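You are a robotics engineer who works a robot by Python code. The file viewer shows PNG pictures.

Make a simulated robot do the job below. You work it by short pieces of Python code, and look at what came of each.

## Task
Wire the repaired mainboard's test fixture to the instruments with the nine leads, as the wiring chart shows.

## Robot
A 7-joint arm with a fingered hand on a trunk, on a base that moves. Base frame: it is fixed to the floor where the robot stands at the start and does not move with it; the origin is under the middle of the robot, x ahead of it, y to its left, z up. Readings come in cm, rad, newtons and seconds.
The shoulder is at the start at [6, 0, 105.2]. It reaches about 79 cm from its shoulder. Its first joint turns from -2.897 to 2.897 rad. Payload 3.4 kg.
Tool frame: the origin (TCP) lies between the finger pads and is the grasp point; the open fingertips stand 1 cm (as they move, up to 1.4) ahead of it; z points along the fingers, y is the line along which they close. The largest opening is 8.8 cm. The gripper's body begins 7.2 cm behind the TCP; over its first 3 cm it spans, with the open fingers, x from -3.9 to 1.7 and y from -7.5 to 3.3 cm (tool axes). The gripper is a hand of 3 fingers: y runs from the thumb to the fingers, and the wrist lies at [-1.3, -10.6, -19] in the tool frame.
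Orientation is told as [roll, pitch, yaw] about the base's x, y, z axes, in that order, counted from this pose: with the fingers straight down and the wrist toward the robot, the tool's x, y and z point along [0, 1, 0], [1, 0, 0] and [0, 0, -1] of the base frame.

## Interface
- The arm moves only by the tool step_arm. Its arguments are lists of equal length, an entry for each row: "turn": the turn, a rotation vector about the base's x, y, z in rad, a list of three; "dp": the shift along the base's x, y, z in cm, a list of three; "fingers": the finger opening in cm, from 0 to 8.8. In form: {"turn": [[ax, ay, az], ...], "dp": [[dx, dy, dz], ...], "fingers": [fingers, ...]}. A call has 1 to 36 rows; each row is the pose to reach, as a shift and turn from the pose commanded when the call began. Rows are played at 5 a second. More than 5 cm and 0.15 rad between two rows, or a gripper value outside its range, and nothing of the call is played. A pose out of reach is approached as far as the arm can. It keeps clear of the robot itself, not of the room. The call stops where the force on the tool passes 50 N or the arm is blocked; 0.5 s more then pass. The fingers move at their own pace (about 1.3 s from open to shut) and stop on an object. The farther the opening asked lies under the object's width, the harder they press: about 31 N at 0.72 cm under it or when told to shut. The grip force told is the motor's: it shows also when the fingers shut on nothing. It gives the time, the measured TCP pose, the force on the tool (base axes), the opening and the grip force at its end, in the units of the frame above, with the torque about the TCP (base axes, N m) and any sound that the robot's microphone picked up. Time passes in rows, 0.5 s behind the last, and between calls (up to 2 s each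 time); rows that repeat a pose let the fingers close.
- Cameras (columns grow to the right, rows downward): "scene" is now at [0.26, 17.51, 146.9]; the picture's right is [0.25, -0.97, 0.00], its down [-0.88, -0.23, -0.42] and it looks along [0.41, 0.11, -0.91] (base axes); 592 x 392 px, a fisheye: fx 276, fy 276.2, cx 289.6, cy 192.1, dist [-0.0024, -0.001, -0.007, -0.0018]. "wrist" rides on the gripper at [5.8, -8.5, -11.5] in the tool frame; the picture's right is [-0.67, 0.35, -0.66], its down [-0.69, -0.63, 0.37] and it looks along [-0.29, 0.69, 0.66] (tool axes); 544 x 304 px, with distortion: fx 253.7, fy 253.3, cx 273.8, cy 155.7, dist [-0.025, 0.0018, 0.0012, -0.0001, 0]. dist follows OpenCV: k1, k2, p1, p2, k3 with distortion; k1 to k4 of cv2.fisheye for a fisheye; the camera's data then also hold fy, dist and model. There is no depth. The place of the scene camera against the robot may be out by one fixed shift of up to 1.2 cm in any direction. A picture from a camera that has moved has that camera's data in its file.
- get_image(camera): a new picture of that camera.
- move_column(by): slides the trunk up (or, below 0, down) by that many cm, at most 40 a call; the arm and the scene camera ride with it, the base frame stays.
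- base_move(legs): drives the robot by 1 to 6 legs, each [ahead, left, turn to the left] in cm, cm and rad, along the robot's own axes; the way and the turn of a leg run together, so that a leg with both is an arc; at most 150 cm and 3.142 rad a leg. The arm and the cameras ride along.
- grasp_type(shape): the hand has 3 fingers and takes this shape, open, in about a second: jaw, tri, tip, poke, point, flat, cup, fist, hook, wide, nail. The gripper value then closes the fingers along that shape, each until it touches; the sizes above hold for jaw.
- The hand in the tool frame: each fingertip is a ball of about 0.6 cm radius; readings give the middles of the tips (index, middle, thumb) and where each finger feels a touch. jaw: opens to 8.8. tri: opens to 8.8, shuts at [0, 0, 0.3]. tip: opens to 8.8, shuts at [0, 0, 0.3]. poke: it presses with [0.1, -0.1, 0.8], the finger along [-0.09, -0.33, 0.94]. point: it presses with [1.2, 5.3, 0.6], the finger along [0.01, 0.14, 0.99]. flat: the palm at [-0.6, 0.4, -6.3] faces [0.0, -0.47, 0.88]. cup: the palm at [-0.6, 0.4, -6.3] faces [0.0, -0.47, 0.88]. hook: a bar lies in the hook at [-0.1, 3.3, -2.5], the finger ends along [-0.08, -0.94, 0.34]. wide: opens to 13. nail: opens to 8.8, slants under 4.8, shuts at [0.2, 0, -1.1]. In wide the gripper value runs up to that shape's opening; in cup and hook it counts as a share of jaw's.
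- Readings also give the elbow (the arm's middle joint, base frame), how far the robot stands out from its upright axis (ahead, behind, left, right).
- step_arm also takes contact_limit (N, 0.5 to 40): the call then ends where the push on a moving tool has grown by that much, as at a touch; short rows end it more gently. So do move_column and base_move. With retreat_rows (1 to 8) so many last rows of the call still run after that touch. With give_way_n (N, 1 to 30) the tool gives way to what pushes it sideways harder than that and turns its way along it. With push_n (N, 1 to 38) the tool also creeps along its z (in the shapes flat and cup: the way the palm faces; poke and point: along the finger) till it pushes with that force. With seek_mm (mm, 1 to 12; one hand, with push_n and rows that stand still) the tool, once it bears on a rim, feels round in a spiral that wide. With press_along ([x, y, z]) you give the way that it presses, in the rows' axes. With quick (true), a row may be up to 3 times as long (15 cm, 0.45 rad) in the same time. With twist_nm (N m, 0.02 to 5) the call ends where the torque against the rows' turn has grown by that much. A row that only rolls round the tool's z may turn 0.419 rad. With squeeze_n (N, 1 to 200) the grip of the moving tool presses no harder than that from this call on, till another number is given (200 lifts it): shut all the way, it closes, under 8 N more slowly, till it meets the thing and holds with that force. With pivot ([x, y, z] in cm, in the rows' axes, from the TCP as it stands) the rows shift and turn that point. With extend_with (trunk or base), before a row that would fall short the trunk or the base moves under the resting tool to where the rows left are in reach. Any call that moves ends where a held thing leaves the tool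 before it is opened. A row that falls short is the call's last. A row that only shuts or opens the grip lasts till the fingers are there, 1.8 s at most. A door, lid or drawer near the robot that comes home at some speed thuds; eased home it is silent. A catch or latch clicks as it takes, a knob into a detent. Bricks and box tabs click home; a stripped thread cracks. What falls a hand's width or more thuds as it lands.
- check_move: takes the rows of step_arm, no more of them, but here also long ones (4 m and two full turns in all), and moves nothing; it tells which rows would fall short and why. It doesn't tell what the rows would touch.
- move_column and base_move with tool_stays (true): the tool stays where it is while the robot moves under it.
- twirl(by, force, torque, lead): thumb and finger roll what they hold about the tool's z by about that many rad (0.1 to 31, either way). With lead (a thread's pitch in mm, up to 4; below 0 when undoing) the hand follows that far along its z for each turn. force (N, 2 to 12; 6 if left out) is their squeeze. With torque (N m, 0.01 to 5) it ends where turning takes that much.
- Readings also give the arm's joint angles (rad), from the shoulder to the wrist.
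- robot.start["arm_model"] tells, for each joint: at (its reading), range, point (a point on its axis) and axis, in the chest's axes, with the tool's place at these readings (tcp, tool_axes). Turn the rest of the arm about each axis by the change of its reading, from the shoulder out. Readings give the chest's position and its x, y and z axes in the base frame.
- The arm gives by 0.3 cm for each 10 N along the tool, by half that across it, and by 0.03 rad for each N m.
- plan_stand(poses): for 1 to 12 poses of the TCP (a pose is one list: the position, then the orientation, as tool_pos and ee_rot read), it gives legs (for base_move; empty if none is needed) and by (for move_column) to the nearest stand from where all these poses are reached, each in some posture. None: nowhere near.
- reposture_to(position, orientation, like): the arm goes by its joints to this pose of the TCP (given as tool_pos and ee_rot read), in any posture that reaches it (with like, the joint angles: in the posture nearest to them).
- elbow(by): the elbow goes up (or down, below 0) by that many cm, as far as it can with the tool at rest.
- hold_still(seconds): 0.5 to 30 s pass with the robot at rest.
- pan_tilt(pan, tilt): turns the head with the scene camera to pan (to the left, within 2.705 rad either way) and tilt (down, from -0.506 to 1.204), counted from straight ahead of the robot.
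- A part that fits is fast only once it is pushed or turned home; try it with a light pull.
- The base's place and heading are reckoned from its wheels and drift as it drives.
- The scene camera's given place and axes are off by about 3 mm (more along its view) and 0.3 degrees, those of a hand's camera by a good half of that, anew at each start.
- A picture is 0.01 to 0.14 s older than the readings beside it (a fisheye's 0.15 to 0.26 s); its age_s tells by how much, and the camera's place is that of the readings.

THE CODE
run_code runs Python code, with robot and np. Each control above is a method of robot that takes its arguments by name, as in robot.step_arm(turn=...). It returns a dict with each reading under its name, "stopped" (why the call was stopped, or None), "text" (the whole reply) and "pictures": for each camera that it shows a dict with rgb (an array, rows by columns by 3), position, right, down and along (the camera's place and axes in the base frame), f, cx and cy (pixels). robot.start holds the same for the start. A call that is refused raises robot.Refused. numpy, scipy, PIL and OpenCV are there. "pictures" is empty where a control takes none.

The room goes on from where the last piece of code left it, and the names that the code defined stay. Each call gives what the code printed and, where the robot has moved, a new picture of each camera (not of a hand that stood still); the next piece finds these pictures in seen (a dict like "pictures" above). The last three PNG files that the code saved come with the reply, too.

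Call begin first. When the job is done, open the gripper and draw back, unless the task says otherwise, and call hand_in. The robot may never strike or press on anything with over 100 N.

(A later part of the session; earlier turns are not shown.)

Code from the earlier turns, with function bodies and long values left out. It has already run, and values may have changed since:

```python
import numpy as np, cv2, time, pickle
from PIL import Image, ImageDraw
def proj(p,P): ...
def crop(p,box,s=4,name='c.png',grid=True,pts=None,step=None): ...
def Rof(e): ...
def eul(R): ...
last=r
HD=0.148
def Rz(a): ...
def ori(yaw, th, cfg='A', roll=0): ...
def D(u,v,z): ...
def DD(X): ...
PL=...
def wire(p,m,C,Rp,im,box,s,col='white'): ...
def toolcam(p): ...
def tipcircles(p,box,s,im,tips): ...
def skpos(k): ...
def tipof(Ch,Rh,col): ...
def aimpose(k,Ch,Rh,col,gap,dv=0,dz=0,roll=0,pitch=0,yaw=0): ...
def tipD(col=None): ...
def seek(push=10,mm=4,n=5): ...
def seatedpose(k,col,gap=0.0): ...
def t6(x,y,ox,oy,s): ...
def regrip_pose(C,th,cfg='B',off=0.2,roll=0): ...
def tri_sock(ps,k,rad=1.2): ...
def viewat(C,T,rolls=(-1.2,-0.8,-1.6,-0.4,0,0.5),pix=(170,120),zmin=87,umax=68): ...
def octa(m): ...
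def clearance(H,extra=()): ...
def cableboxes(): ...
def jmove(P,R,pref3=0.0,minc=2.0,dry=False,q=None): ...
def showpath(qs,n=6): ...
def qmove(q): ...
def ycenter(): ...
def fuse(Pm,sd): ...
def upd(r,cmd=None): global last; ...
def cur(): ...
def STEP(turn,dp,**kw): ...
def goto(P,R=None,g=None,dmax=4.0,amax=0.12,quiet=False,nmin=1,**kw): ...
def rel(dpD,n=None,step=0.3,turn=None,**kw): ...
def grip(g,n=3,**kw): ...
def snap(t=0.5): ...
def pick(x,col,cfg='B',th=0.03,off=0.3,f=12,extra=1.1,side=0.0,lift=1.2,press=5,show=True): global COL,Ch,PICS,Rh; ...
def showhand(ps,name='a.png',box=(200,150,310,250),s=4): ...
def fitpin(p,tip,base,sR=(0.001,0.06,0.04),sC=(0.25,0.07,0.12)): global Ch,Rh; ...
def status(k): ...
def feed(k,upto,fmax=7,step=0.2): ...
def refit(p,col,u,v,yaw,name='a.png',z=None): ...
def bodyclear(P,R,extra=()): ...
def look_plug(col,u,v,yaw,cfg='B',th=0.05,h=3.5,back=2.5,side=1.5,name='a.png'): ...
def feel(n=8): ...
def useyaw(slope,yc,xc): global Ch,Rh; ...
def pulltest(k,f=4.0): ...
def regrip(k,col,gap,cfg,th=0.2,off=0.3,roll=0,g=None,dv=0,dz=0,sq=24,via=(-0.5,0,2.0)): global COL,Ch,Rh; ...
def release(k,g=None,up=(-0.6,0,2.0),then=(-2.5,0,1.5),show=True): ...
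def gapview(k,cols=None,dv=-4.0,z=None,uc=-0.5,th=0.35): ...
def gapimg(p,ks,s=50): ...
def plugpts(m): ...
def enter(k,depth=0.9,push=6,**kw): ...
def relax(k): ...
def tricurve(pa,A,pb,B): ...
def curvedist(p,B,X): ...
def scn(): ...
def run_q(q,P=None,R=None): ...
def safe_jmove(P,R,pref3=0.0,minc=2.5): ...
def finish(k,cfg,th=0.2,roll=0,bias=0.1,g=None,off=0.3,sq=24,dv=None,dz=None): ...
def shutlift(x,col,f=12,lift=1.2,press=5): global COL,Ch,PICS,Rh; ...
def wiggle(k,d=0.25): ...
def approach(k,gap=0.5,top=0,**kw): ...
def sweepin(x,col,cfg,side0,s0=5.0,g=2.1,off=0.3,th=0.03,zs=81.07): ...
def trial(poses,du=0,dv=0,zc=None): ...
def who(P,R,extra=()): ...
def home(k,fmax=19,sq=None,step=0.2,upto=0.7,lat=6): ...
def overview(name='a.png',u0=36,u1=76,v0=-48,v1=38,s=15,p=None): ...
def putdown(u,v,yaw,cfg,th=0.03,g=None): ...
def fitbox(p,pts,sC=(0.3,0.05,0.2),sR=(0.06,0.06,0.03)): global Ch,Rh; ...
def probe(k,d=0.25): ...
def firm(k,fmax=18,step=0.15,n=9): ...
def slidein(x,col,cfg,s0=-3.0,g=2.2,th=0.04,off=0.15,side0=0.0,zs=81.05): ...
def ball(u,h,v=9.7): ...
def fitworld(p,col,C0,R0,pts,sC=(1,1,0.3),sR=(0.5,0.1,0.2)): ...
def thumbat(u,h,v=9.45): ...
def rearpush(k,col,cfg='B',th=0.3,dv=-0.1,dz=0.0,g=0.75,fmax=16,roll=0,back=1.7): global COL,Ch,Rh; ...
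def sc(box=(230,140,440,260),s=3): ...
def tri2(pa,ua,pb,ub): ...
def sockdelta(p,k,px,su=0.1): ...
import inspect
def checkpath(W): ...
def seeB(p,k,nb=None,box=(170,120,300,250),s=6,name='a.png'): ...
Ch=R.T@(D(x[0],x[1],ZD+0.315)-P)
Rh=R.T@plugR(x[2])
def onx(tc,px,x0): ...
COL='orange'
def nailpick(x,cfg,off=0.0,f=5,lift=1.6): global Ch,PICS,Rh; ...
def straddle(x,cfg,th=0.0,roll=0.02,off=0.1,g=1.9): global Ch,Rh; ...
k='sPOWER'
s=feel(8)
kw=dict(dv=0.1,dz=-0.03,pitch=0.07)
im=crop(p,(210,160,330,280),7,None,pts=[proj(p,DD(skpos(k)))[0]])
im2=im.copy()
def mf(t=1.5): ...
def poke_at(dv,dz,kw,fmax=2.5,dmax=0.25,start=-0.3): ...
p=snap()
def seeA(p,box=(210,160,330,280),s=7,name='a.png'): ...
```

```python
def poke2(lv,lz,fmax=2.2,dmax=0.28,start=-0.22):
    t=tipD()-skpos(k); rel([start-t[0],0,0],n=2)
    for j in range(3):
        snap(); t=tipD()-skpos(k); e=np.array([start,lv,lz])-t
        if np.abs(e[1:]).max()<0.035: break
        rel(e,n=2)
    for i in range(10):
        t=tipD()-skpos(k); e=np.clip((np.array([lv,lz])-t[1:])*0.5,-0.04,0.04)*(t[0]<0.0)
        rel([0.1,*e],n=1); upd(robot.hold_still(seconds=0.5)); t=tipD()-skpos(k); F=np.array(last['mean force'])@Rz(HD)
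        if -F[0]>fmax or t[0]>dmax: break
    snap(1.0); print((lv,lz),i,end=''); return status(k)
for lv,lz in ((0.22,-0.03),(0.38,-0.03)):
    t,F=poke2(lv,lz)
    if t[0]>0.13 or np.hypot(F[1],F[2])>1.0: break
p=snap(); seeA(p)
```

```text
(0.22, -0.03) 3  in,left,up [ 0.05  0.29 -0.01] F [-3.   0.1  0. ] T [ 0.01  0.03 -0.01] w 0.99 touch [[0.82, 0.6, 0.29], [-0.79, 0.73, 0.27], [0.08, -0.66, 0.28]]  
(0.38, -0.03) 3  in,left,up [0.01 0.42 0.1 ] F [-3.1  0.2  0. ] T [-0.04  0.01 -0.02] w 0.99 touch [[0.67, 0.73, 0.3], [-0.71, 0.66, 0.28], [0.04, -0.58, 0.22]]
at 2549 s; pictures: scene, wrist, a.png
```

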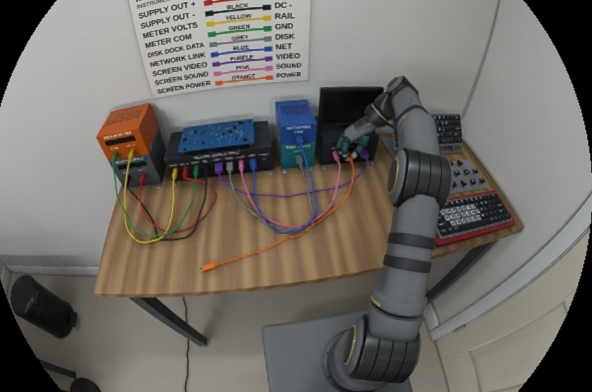

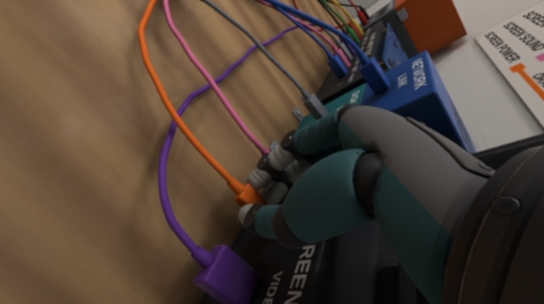

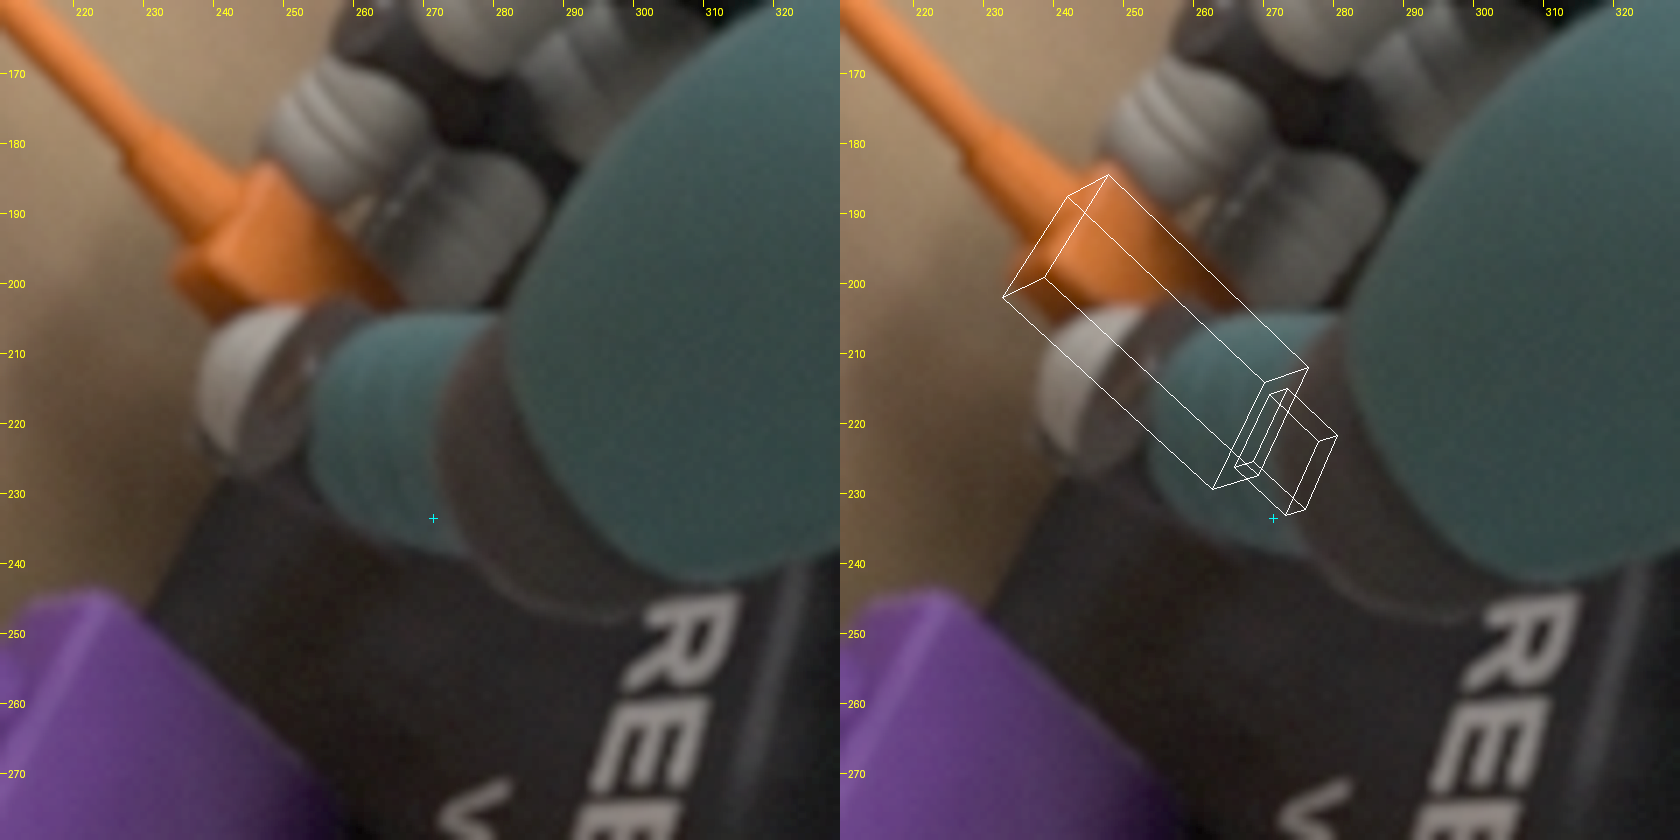

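```python
def sweep(lz,v0,v1,pre=2.0,step=0.07,verbose=False):
    t,F=None,None
    t=tipD()-skpos(k); rel([-0.22-t[0],0,0],n=2)
    for j in range(2):
        snap(); t=tipD()-skpos(k); rel(np.array([-0.2,v0,lz])-t,n=2)
    for i in range(8):
        rel([0.07,0,0],n=1); upd(robot.hold_still(seconds=0.5)); t=tipD()-skpos(k); F=np.array(last['mean force'])@Rz(HD)
        if -F[0]>pre-0.4: break
        if t[0]>0.17: print('went in at once'); return True
    log=[]; sg=np.sign(v1-v0); low=0
    for i in range(int(abs(v1-v0)/step)+3):
        t=tipD()-skpos(k)
        ax=float(np.clip((pre+F[0])*0.02,-0.04,0.05))
        r=STEP([[0,0,0]]*3,[(Rz(HD)@np.array([ax,sg*step,np.clip((lz-t[2])*0.3,-0.02,0.02)])).tolist()]*3); F=np.array(last.get('mean force',last['contact_force']))@Rz(HD)
        t=tipD()-skpos(k); log.append(np.round(np.r_[t,F],2).tolist())
        low=low+1 if -F[0]<0.7 else 0
        if abs(F[1])>1.8 or abs(F[2])>1.5 or low>=2 or t[0]>0.17:
            for l in log: print(l)
            print('EVENT',last.get('touch')); return True
        if sg*(t[1]-v1)>0: break
    for l in log: print(l)
    return False
ev=sweep(-0.13,0.5,-0.25)
if not ev: ev=sweep(0.12,-0.25,0.5)
p=snap(); seeA(p); status(k)
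```

```text
[0.02, 0.34, -0.18, -2.87, 0.57, 0.31]
[0.0, 0.3, -0.21, -1.77, 0.49, -0.15]
[0.0, 0.18, -0.19, -1.84, 0.53, -0.23]
[-0.02, 0.1, -0.19, -1.25, 0.15, -0.51]
[-0.07, 0.04, -0.11, -1.53, 0.53, -0.2]
[-0.02, -0.01, -0.16, -2.51, 0.43, -0.31]
[0.02, -0.06, -0.12, -2.82, 1.12, 0.22]
[0.03, -0.08, -0.11, -2.91, 1.34, -0.4]
[0.01, -0.2, -0.14, -1.21, 1.01, -0.24]
[-0.01, -0.25, -0.15, -0.13, 1.1, 0.33]
[0.01, -0.33, 0.12, -1.57, -0.35, -0.25]
[0.0, -0.25, 0.1, -1.01, -0.28, -0.16]
[0.0, -0.2, 0.09, -0.67, -0.27, -0.05]
[-0.01, -0.14, 0.14, -1.32, -0.3, -0.39]
[0.01, -0.07, 0.14, -0.7, 0.26, -0.21]
[0.04, -0.02, 0.13, -1.55, -0.03, -0.35]
[0.02, 0.05, 0.15, -1.3, -0.72, -0.64]
[0.01, 0.1, 0.16, -1.09, -1.05, -0.57]
[0.06, 0.1, 0.24, -2.26, -1.57, -0.68]
[0.07, 0.16, 0.23, -1.41, -1.14, -0.39]
[0.11, 0.15, 0.22, -2.25, -1.09, -0.91]
[0.18, 0.27, 0.2, -3.16, -1.41, -0.03]
EVENT [[0.86, 0.84, 0.34], [-0.65, 0.45, 0.27], [0.05, -0.72, 0.32]]
  in,left,up [0.2  0.37 0.17] F [-3.2 -1.5 -0.2] T [ 0.    0.01 -0.06] w 0.82 touch [[0.81, 0.67, 0.29], [-0.7, 0.57, 0.32], [-0.05, -0.68, 0.3]]
at 2579 s; pictures: scene, wrist, a.png
```

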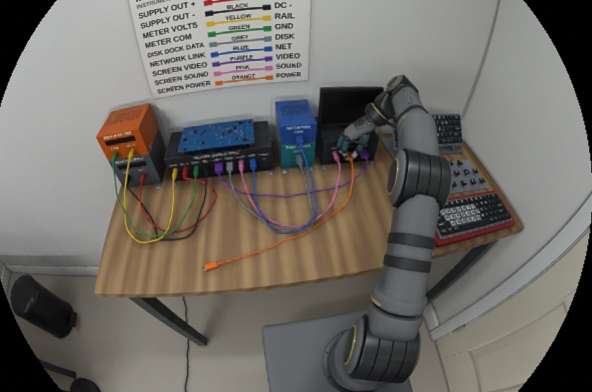

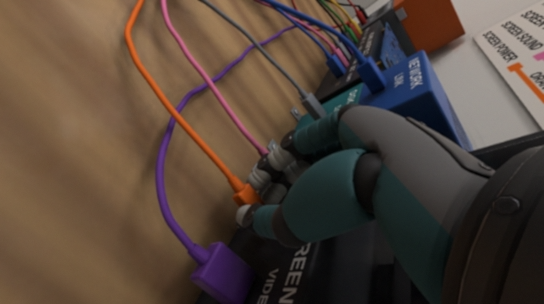

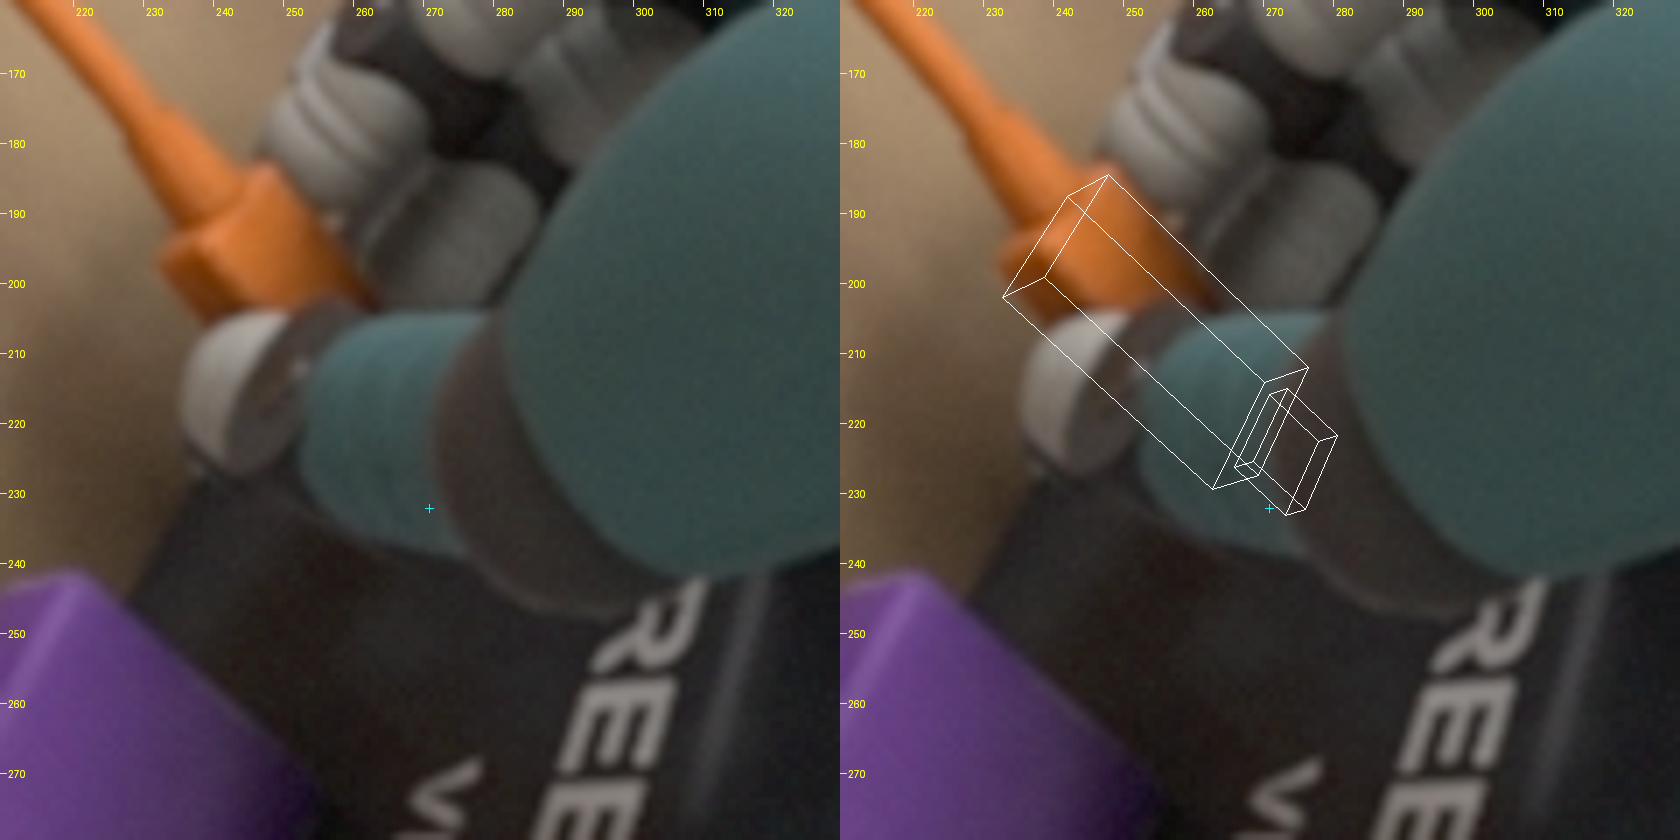

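```python
def nudge(d):
    r=STEP([[0,0,0]]*4,[(Rz(HD)@np.array(d,float)).tolist()]*4); upd(robot.hold_still(seconds=0.5)); return status(k)
for i in range(5):
    t,F=nudge([0.01,-0.08,-0.03])
    if F[1]>-0.25: break
p=snap(); seeA(p); status(k)
```

```text
in,left,up [0.22 0.26 0.19] F [-3.6 -1.6  0.3] T [ 0.01 -0.02 -0.05] w 0.82 touch [[0.75, 0.66, 0.28], [-0.66, 0.54, 0.28], [0.01, -0.69, 0.34]]  
  in,left,up [0.21 0.3  0.22] F [-3.8 -1.1  0.7] T [ 0.03  0.01 -0.01] w 0.83 touch [[0.76, 0.69, 0.25], [-0.69, 0.49, 0.29], [0.01, -0.7, 0.35]]  
  in,left,up [0.15 0.05 0.13] F [-4.2 -1.3 -0. ] T [ 0.02  0.01 -0.02] w 0.89 touch [[0.83, 0.7, 0.33], [-0.71, 0.6, 0.29], [0.03, -0.6, 0.27]]  
  in,left,up [0.15 0.01 0.13] F [-3.2 -0.8  0. ] T [-0.03  0.01 -0.01] w 0.98 touch [[0.76, 0.65, 0.31], [-0.69, 0.71, 0.27], [0.02, -0.61, 0.33]]  
  in,left,up [ 0.11 -0.07  0.1 ] F [-3.1 -0.5  0.2] T [ 0.    0.02 -0.03] w 0.87 touch [[0.76, 0.73, 0.37], [-0.66, 0.74, 0.32], [0.08, -0.62, 0.29]]  
  in,left,up [0.09 0.   0.12] F [-3.4 -0.3  0.5] T [-0.01  0.    0.  ] w 0.87 touch [[0.79, 0.67, 0.3], [-0.71, 0.73, 0.2], [-0.01, -0.71, 0.25]]
at 2587 s; pictures: scene, wrist, a.png
```

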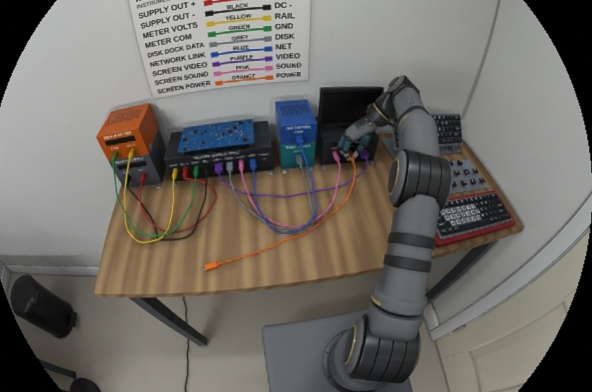

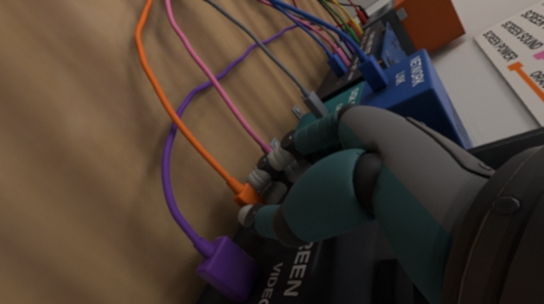

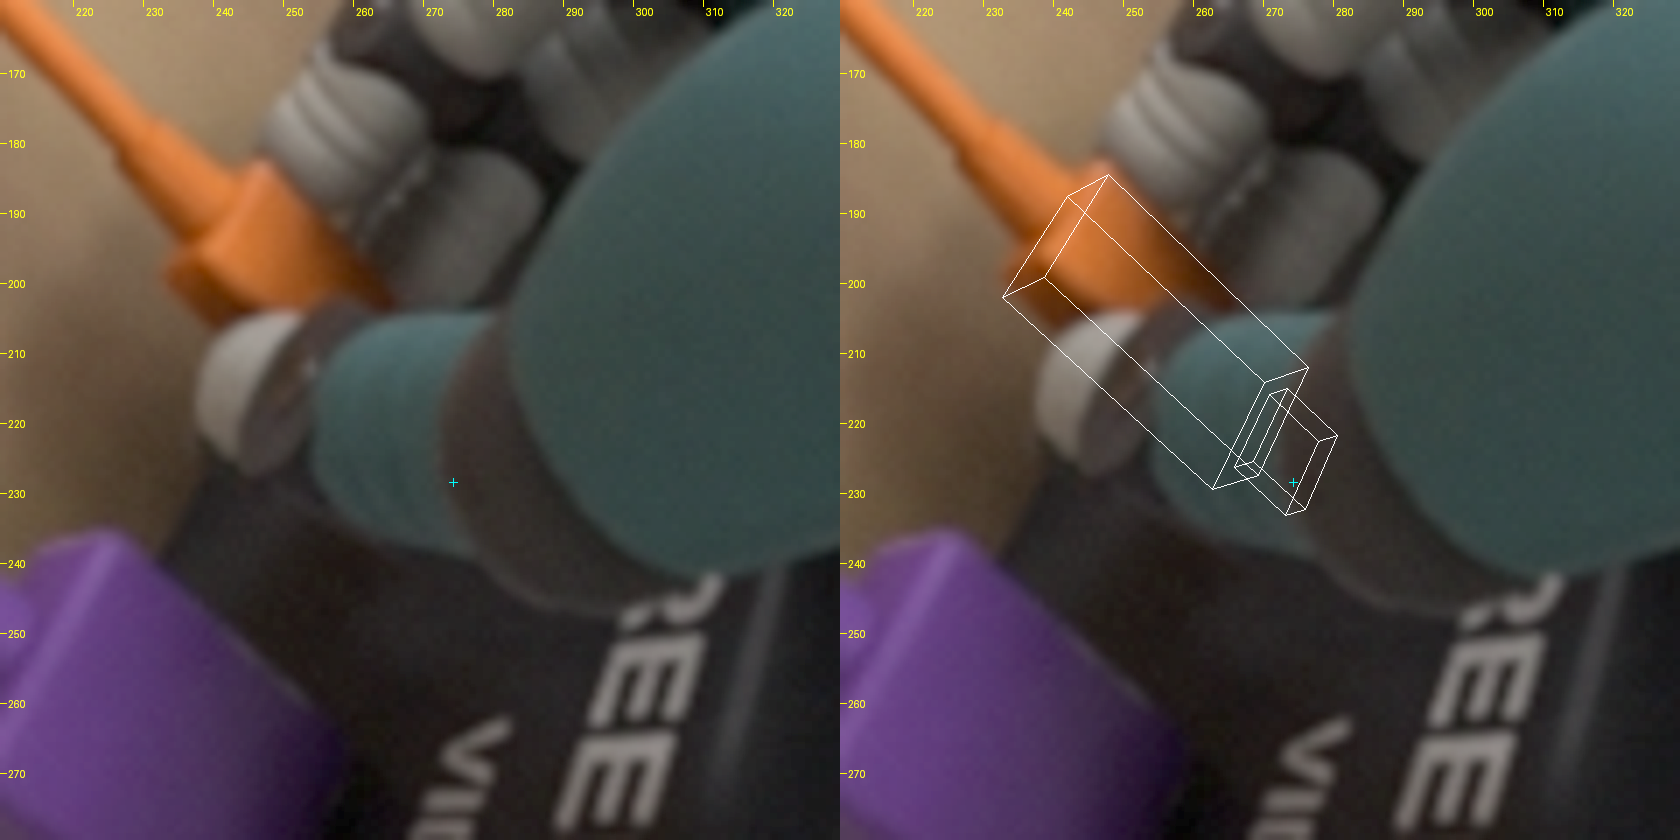

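```python
t,F=nudge([-0.04,-0.02,0])
for i in range(7):
    ax=float(np.clip((2.2+F[0])*0.02,-0.04,0.05))
    t,F=nudge([ax,float(np.clip((-0.03-t[1])*0.3,-0.02,0.02)),-0.05])
    if -F[0]<0.8 or F[2]>1.2 or t[2]<-0.22: break
p=snap(); seeA(p); status(k)
```

```text
in,left,up [ 0.12 -0.12  0.02] F [-1.3 -0.4  1. ] T [ 0.    0.02 -0.02] w 0.78 touch [[0.81, 0.72, 0.24], [-0.7, 0.72, 0.26], [-0.02, -0.61, 0.29]]  
  in,left,up [ 0.14 -0.1  -0.03] F [-1.6 -0.4  0.5] T [ 0.01  0.02 -0.03] w 0.78 touch [[0.83, 0.67, 0.29], [-0.64, 0.73, 0.25], [0.06, -0.59, 0.29]]  
  in,left,up [ 0.22  0.05 -0.19] F [-0.7 -0.1  0.2] T [ 0.   -0.04  0.01] w 1.03 touch [[0.74, 0.72, 0.33], [-0.67, 0.69, 0.29], [0.07, -0.67, 0.31]]  
  in,left,up [ 0.15  0.09 -0.15] F [-0.3 -0.1  0.6] T [-0.01 -0.03 -0.02] w 1.03 touch [[0.72, 0.68, 0.32], [-0.64, 0.65, 0.23], [0.0, -0.55, 0.29]]
at 2592 s; pictures: scene, wrist, a.png
```

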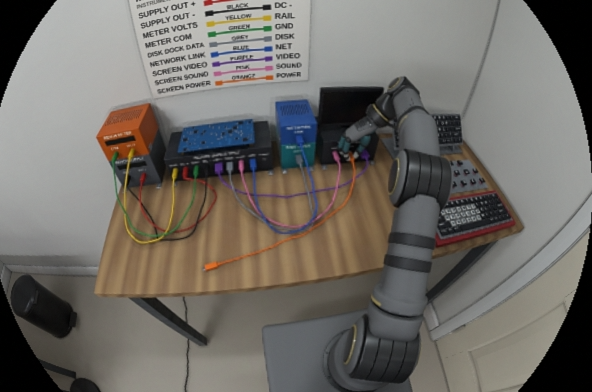

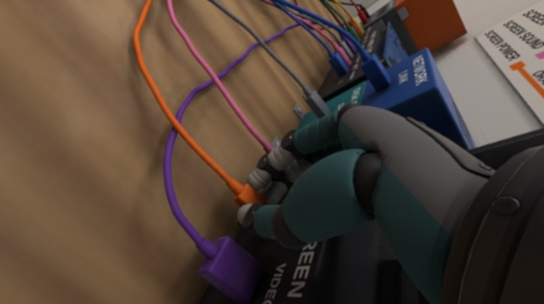

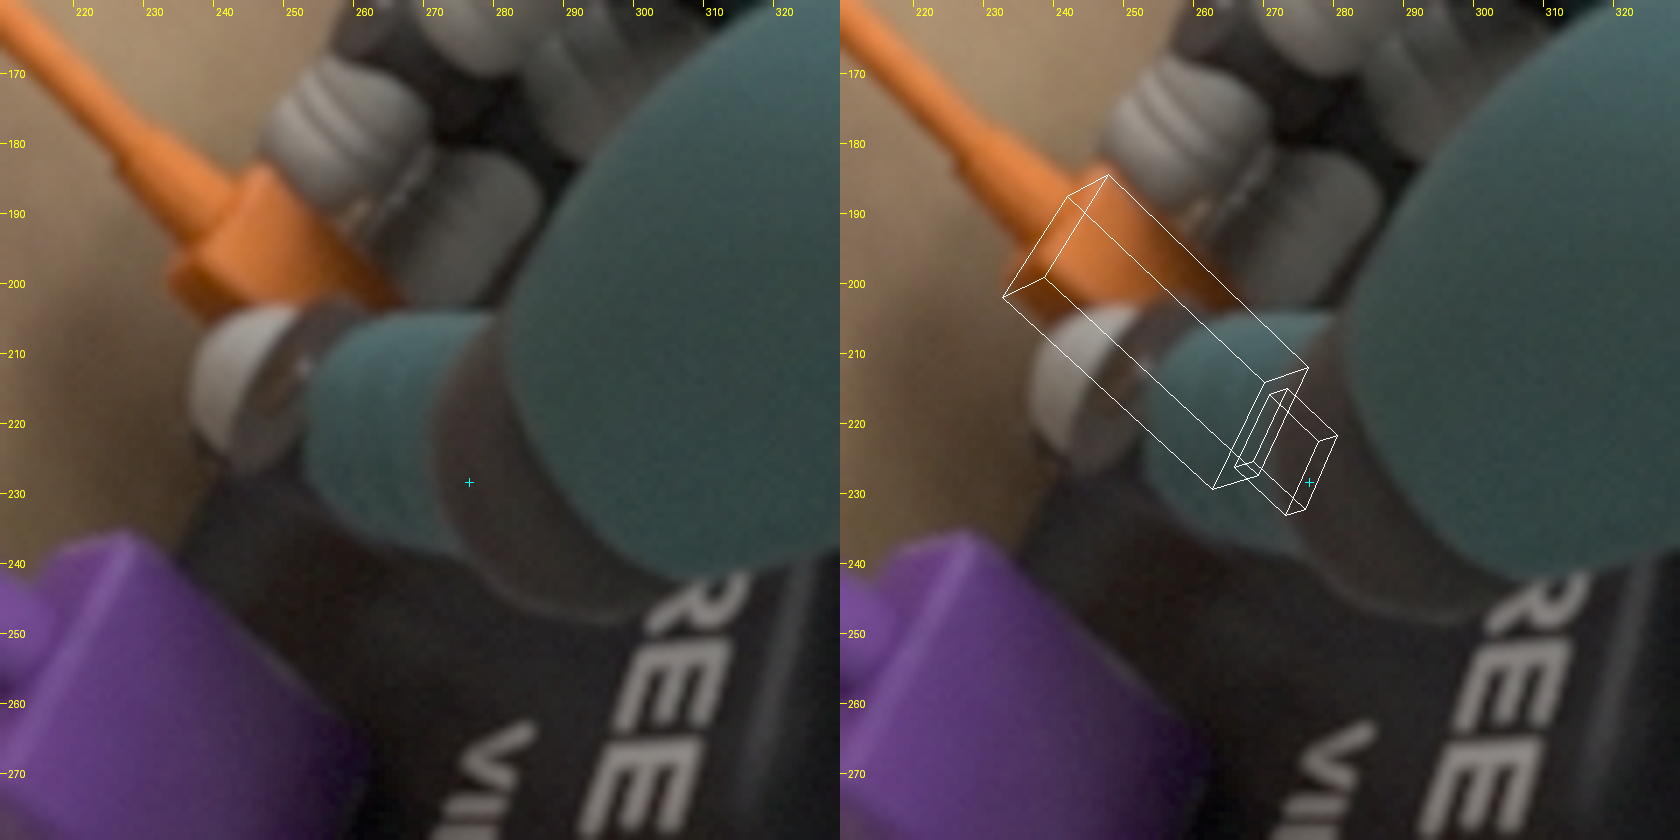

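```python
F=np.array(last['mean force'])@Rz(HD)
for i in range(7):
    c=np.clip(F[1:]*0.03,-0.04,0.04)*(np.abs(F[1:])>0.5)
    t,F=nudge([0.1,*c])
    if -F[0]>6.0 or t[0]>0.7 or last['gripper_width']<0.7: break
p=snap(); seeA(p); status(k)
```

```text
in,left,up [ 0.26  0.1  -0.16] F [-2.9  0.1  0.6] T [ 0.02 -0.    0.02] w 1.04 touch [[0.78, 0.66, 0.3], [-0.71, 0.76, 0.27], [0.1, -0.62, 0.27]]  
  in,left,up [ 0.15  0.08 -0.11] F [-3.2  0.1  0.4] T [ 0.01 -0.01  0.  ] w 0.86 touch [[0.76, 0.71, 0.32], [-0.63, 0.59, 0.34], [0.1, -0.57, 0.33]]  
  in,left,up [ 0.27  0.05 -0.1 ] F [-4.7 -0.4  0.3] T [ 0.02 -0.03  0.02] w 0.93 touch [[0.76, 0.84, 0.32], [-0.56, 0.78, 0.34], [0.12, -0.5, 0.38]]  
  in,left,up [ 0.33  0.02 -0.12] F [-5.6 -0.1  0.3] T [0.   0.01 0.  ] w 0.93 touch [[0.78, 0.75, 0.33], [-0.7, 0.7, 0.31], [0.08, -0.63, 0.27]]  
  in,left,up [ 0.48 -0.   -0.16] F [-5.8 -0.3  0. ] T [ 0.01  0.04 -0.03] w 0.93 touch [[0.76, 0.71, 0.28], [-0.69, 0.7, 0.26], [0.14, -0.68, 0.27]]  
  in,left,up [ 0.6   0.07 -0.11] F [-2.2 -0.4  0.4] T [ 0.01  0.01 -0.01] w 0.72 touch [[0.68, 0.81, 0.36], [-0.74, 0.59, 0.31], [-0.09, -0.65, 0.18]]  
  in,left,up [ 0.8   0.07 -0.04] F [-3.4 -0.1 -0. ] T [-0.03  0.02  0.01] w 0.53 touch [[0.86, 0.67, 0.25], [-0.69, 0.63, 0.34], [0.05, -0.61, 0.19]]  
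  in,left,up [ 0.78  0.16 -0.05] F [-3.4 -0.1 -0.3] T [-0.03 -0.04 -0.02] w 0.53 touch [[0.77, 0.72, 0.3], [-0.7, 0.63, 0.36], [-0.03, -0.67, 0.22]]
at 2602 s; pictures: scene, wrist, a.png
```

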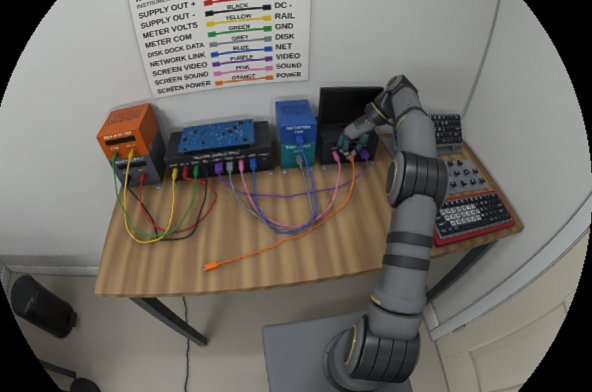

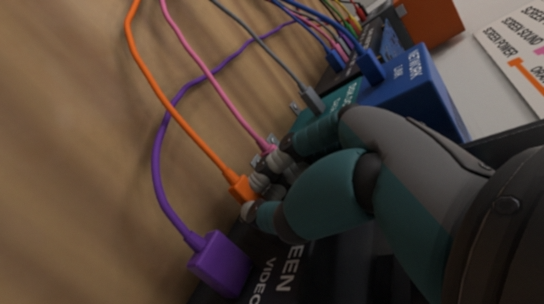

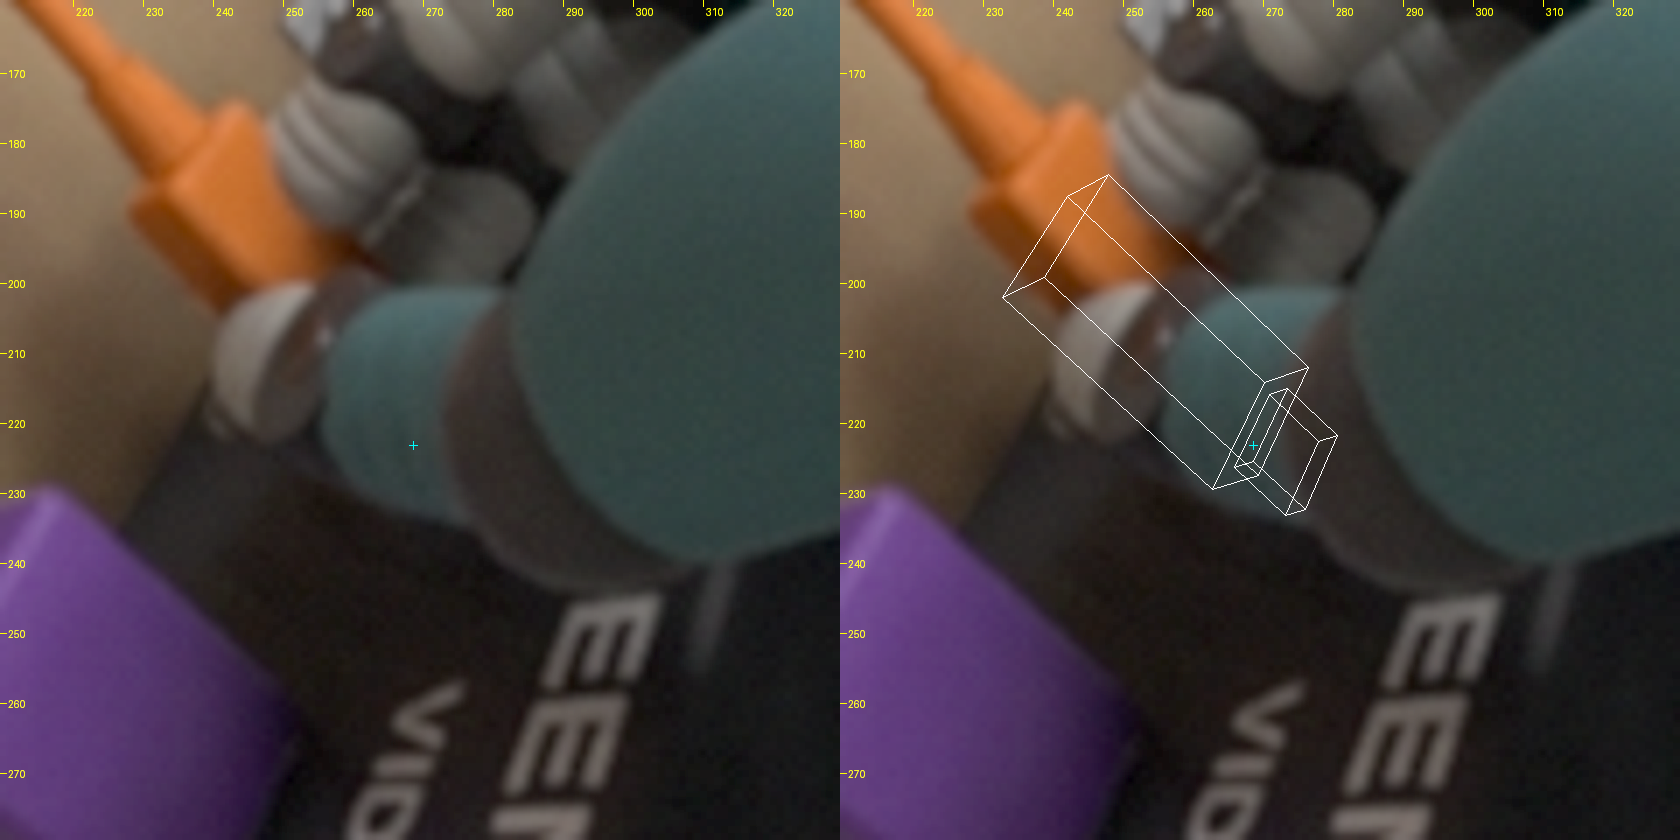

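```python
s=feel(4); print(last['text'])
pp=snap(); C0,R0=Ch.copy(),Rh.copy()
fitbox(pp,dict(blu=(243.3,173.5),bru=(233.8,186),brd=(227.8,189)),sC=(0.6,0.08,0.15),sR=(0.1,0.1,0.08)); status(k); seeA(pp,box=(210,150,300,240),s=9)
```

```text
feel [[0.81, 0.72, 0.31], [-0.68, 0.61, 0.3], [-0.03, -0.6, 0.18]] dy/dx 0.072 yc 0.03 gap 1.26
t: 2604.4
tool_pos: [88.92, -18.72, 84.95]
ee_rot: [-0.059, -0.008, 1.747]
contact_force: [-4.4, -0.6, -1.0]
mean force: [-3.18, -0.56, 0.14]
ft_torque: [0.01, -0.01, 0.0]
gripper_width: 0.53
gripper_force: 5.8
shape: tri
fingertips: [[0.72, 0.81, 0.3], [-0.64, 0.93, 0.34], [-0.04, -0.81, 0.24]]
touch: [[0.81, 0.68, 0.33], [-0.66, 0.59, 0.29], [0.0, -0.58, 0.18]]
joint angles: [0.4, 0.871, 0.024, 0.812, 0.6, 1.684, -2.004]
elbow: [60.61, -22.34, 103.68]
trunk travel left (down, up): [-37.0, 22.0]
robot x, y, heading: [33.01, -17.26, 0.142]
stands out: [60.1, 26.3, 26.9, 26.7]
chest position: [33.11, -17.26, 89.69]
chest axes: [[0.9896, 0.1441, 0.0003], [-0.1441, 0.9896, -0.0002], [-0.0004, 0.0001, 1.0]]
head pan, tilt: [-0.152, 0.852]
stops so far: 2
shift [ 0.752  0.1   -0.19 ] turn deg [-4.182  3.69  -4.271] res [ 0.4  0.   0.1  0.  -0.7  0.4]
Ch [0.549 0.068 0.49 ] tip [-1.416 -0.158  0.581]
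  in,left,up [-1.3   1.58 -0.05] F [-3.3  0.1 -0. ] T [ 0.01  0.02 -0.02] w 0.53 touch [[0.77, 0.69, 0.29], [-0.67, 0.61, 0.33], [0.06, -0.6, 0.15]]
at 2605 s; pictures: scene, wrist, a.png
```

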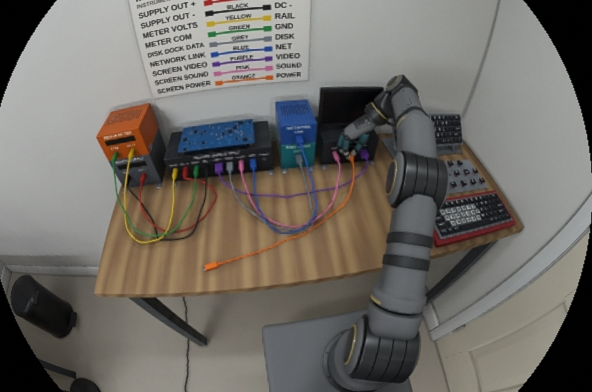

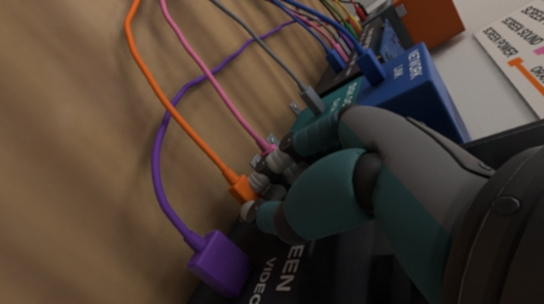

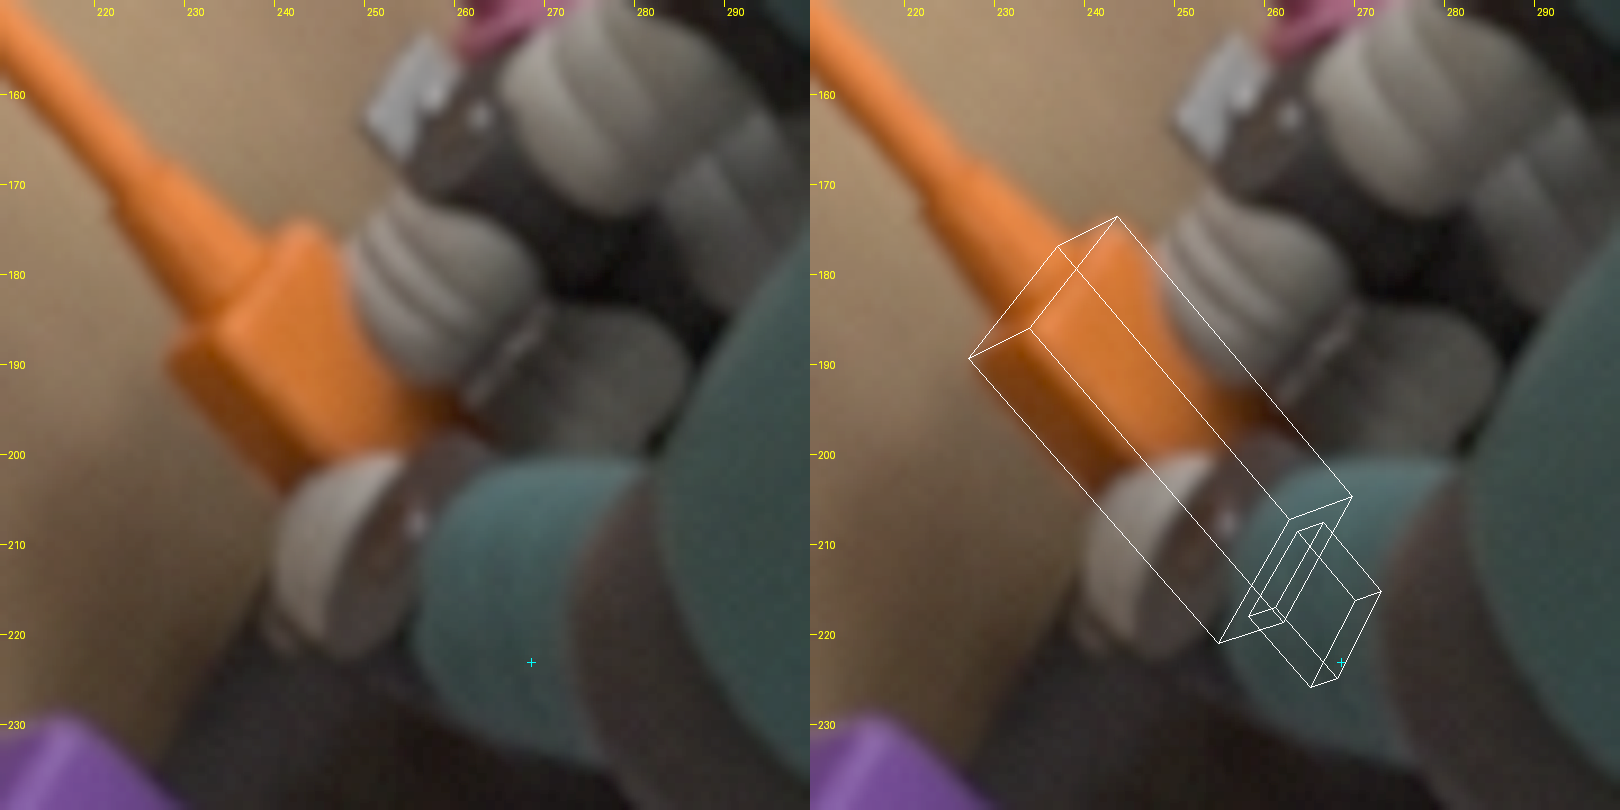

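```python
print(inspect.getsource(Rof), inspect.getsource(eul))
R0=np.array([[0,1,0],[1,0,0],[0,0,-1.]]).T
import re
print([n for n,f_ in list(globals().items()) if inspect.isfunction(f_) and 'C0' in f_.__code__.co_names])
print(np.round(cur()[1],2)); status(k)
```

```text
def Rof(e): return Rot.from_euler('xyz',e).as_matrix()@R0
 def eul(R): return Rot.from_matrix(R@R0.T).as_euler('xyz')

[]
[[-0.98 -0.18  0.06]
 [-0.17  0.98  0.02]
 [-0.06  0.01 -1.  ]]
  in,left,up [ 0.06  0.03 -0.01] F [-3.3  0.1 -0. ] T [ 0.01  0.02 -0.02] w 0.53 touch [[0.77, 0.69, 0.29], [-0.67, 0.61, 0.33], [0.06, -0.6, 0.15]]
at 2605 s; pictures: none, as the robot has not moved
```

```python
for i in range(4): t,F=nudge([-0.12,0,0])
rel([-1.5,0,0.3],step=0.4); print(last['gripper_width'],last.get('touch'))
goto(D(61,-34,85.5),ori(-0.35,0.0,'A'),dmax=0.8,amax=0.06,contact_limit=4); print(last['gripper_width'],last.get('touch'))
goto(D(56,-33,82.2),ori(-0.8,0.0,'A'),dmax=0.8,amax=0.06,contact_limit=4); s=feel(3); p=snap(); seeA(p,box=(210,150,300,240),s=9); overview('b.png')
```

```text
in,left,up [ 0.04 -0.09 -0.07] F [-1.   0.6 -0.2] T [ 0.02 -0.03  0.03] w 0.54 touch [[0.75, 0.73, 0.3], [-0.74, 0.58, 0.28], [0.03, -0.52, 0.23]]  
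  in,left,up [-0.05 -0.12 -0.01] F [ 1.   0.7 -0.2] T [ 0.    0.01 -0.01] w 0.56 touch [[0.64, 0.62, 0.36], [-0.73, 0.61, 0.33], [0.02, -0.56, 0.27]]  
  in,left,up [-0.33 -0.08 -0.06] F [ 0.3 -0.1 -0.4] T [-0.01  0.   -0.04] w 0.56 touch [[0.69, 0.66, 0.32], [-0.76, 0.65, 0.35], [0.0, -0.7, 0.21]]  
  in,left,up [-0.4  -0.07 -0.05] F [-0.1  0.4 -0.4] T [ 0.01 -0.02  0.01] w 0.56 touch [[0.74, 0.66, 0.29], [-0.75, 0.6, 0.23], [-0.03, -0.71, 0.21]]  
0.56 [[0.74, 0.74, 0.29], [-0.71, 0.62, 0.34], [-0.03, -0.7, 0.2]]
at [ 61.06 -34.    85.54] q [0.466, 0.358, -0.038, 1.595, 0.661, 1.367, -1.929] F [-0.1 -1.1  0.8] w 0.5
0.5 [[0.68, 0.75, 0.35], [-0.66, 0.58, 0.26], [0.21, -0.67, 0.23]]
at [ 56.   -33.02  82.11] q [0.476, 0.061, -0.082, 2.101, 0.791, 0.977, -1.796] F [-0.7  0.   0.4] w 0.48
feel [[0.75, 0.73, 0.29], [-0.68, 0.6, 0.29], [-0.01, -0.72, 0.2]] dy/dx 0.088 yc -0.03 gap 1.39
at 2621 s; pictures: scene, wrist, a.png, b.png
```

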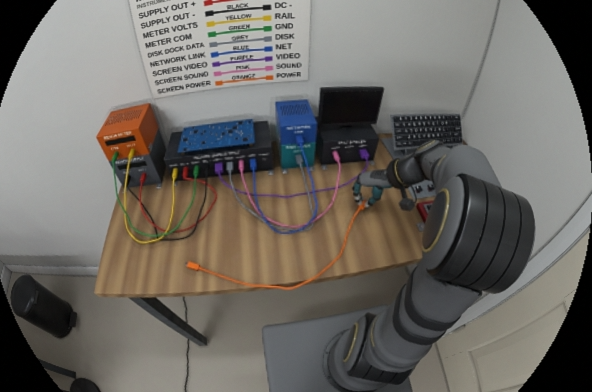

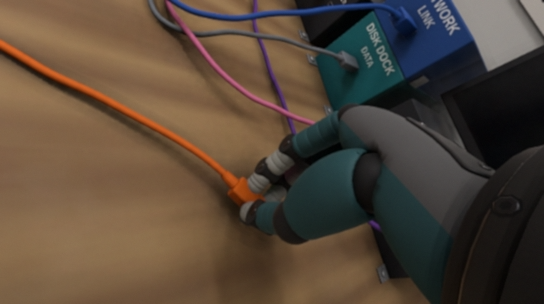

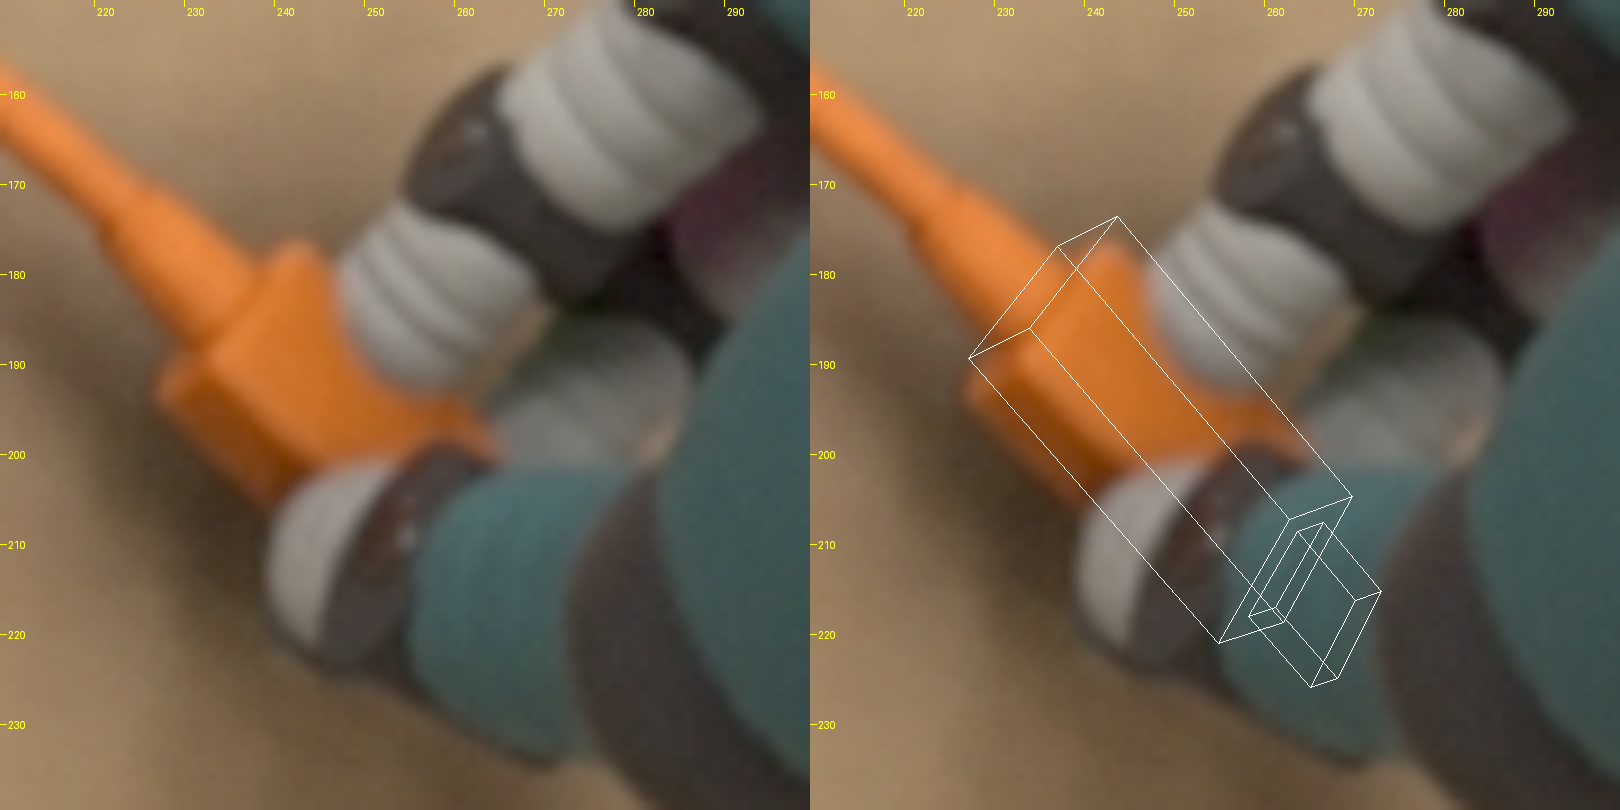

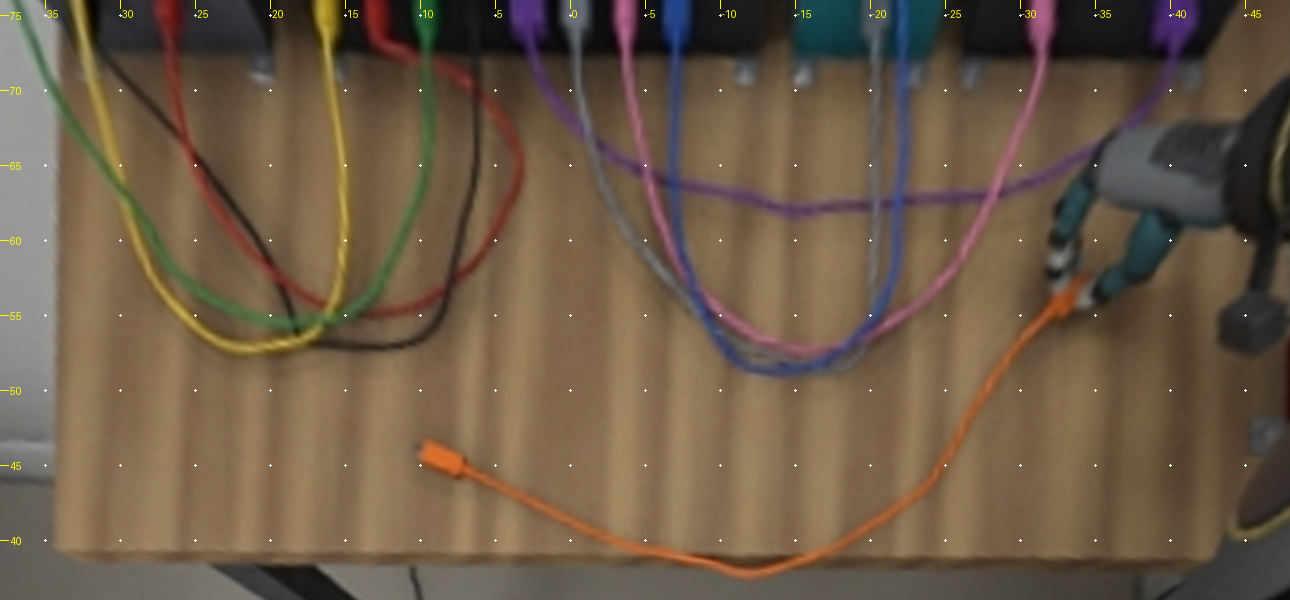

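```python
goto(D(59,-36,83),ori(-0.9,0.0,'A'),dmax=0.6,amax=0.06,contact_limit=4)
goto(D(60.5,-40,83),ori(-1.0,0.0,'A'),dmax=0.6,amax=0.06,contact_limit=4); print(last['gripper_width'],last.get('touch'),who(*cur())[0])
overview('b.png')
```

```text
at [ 58.99 -36.04  83.03] q [0.485, 0.154, -0.099, 1.951, 0.784, 0.972, -1.688] F [ 0.1 -0.5  0.3] w 0.48
at [ 60.51 -40.    83.05] q [0.518, 0.239, -0.131, 1.843, 0.792, 0.976, -1.649] F [ 0.2 -0.1  0.3] w 0.48
0.48 [[0.66, 0.7, 0.32], [-0.76, 0.64, 0.33], [0.05, -0.71, 0.21]] (3.8, 7, [-3.9, -7.5, -7.2], [56.3, -47.3, 90.3], 0.5)
at 2625 s; pictures: scene, wrist, b.png
```

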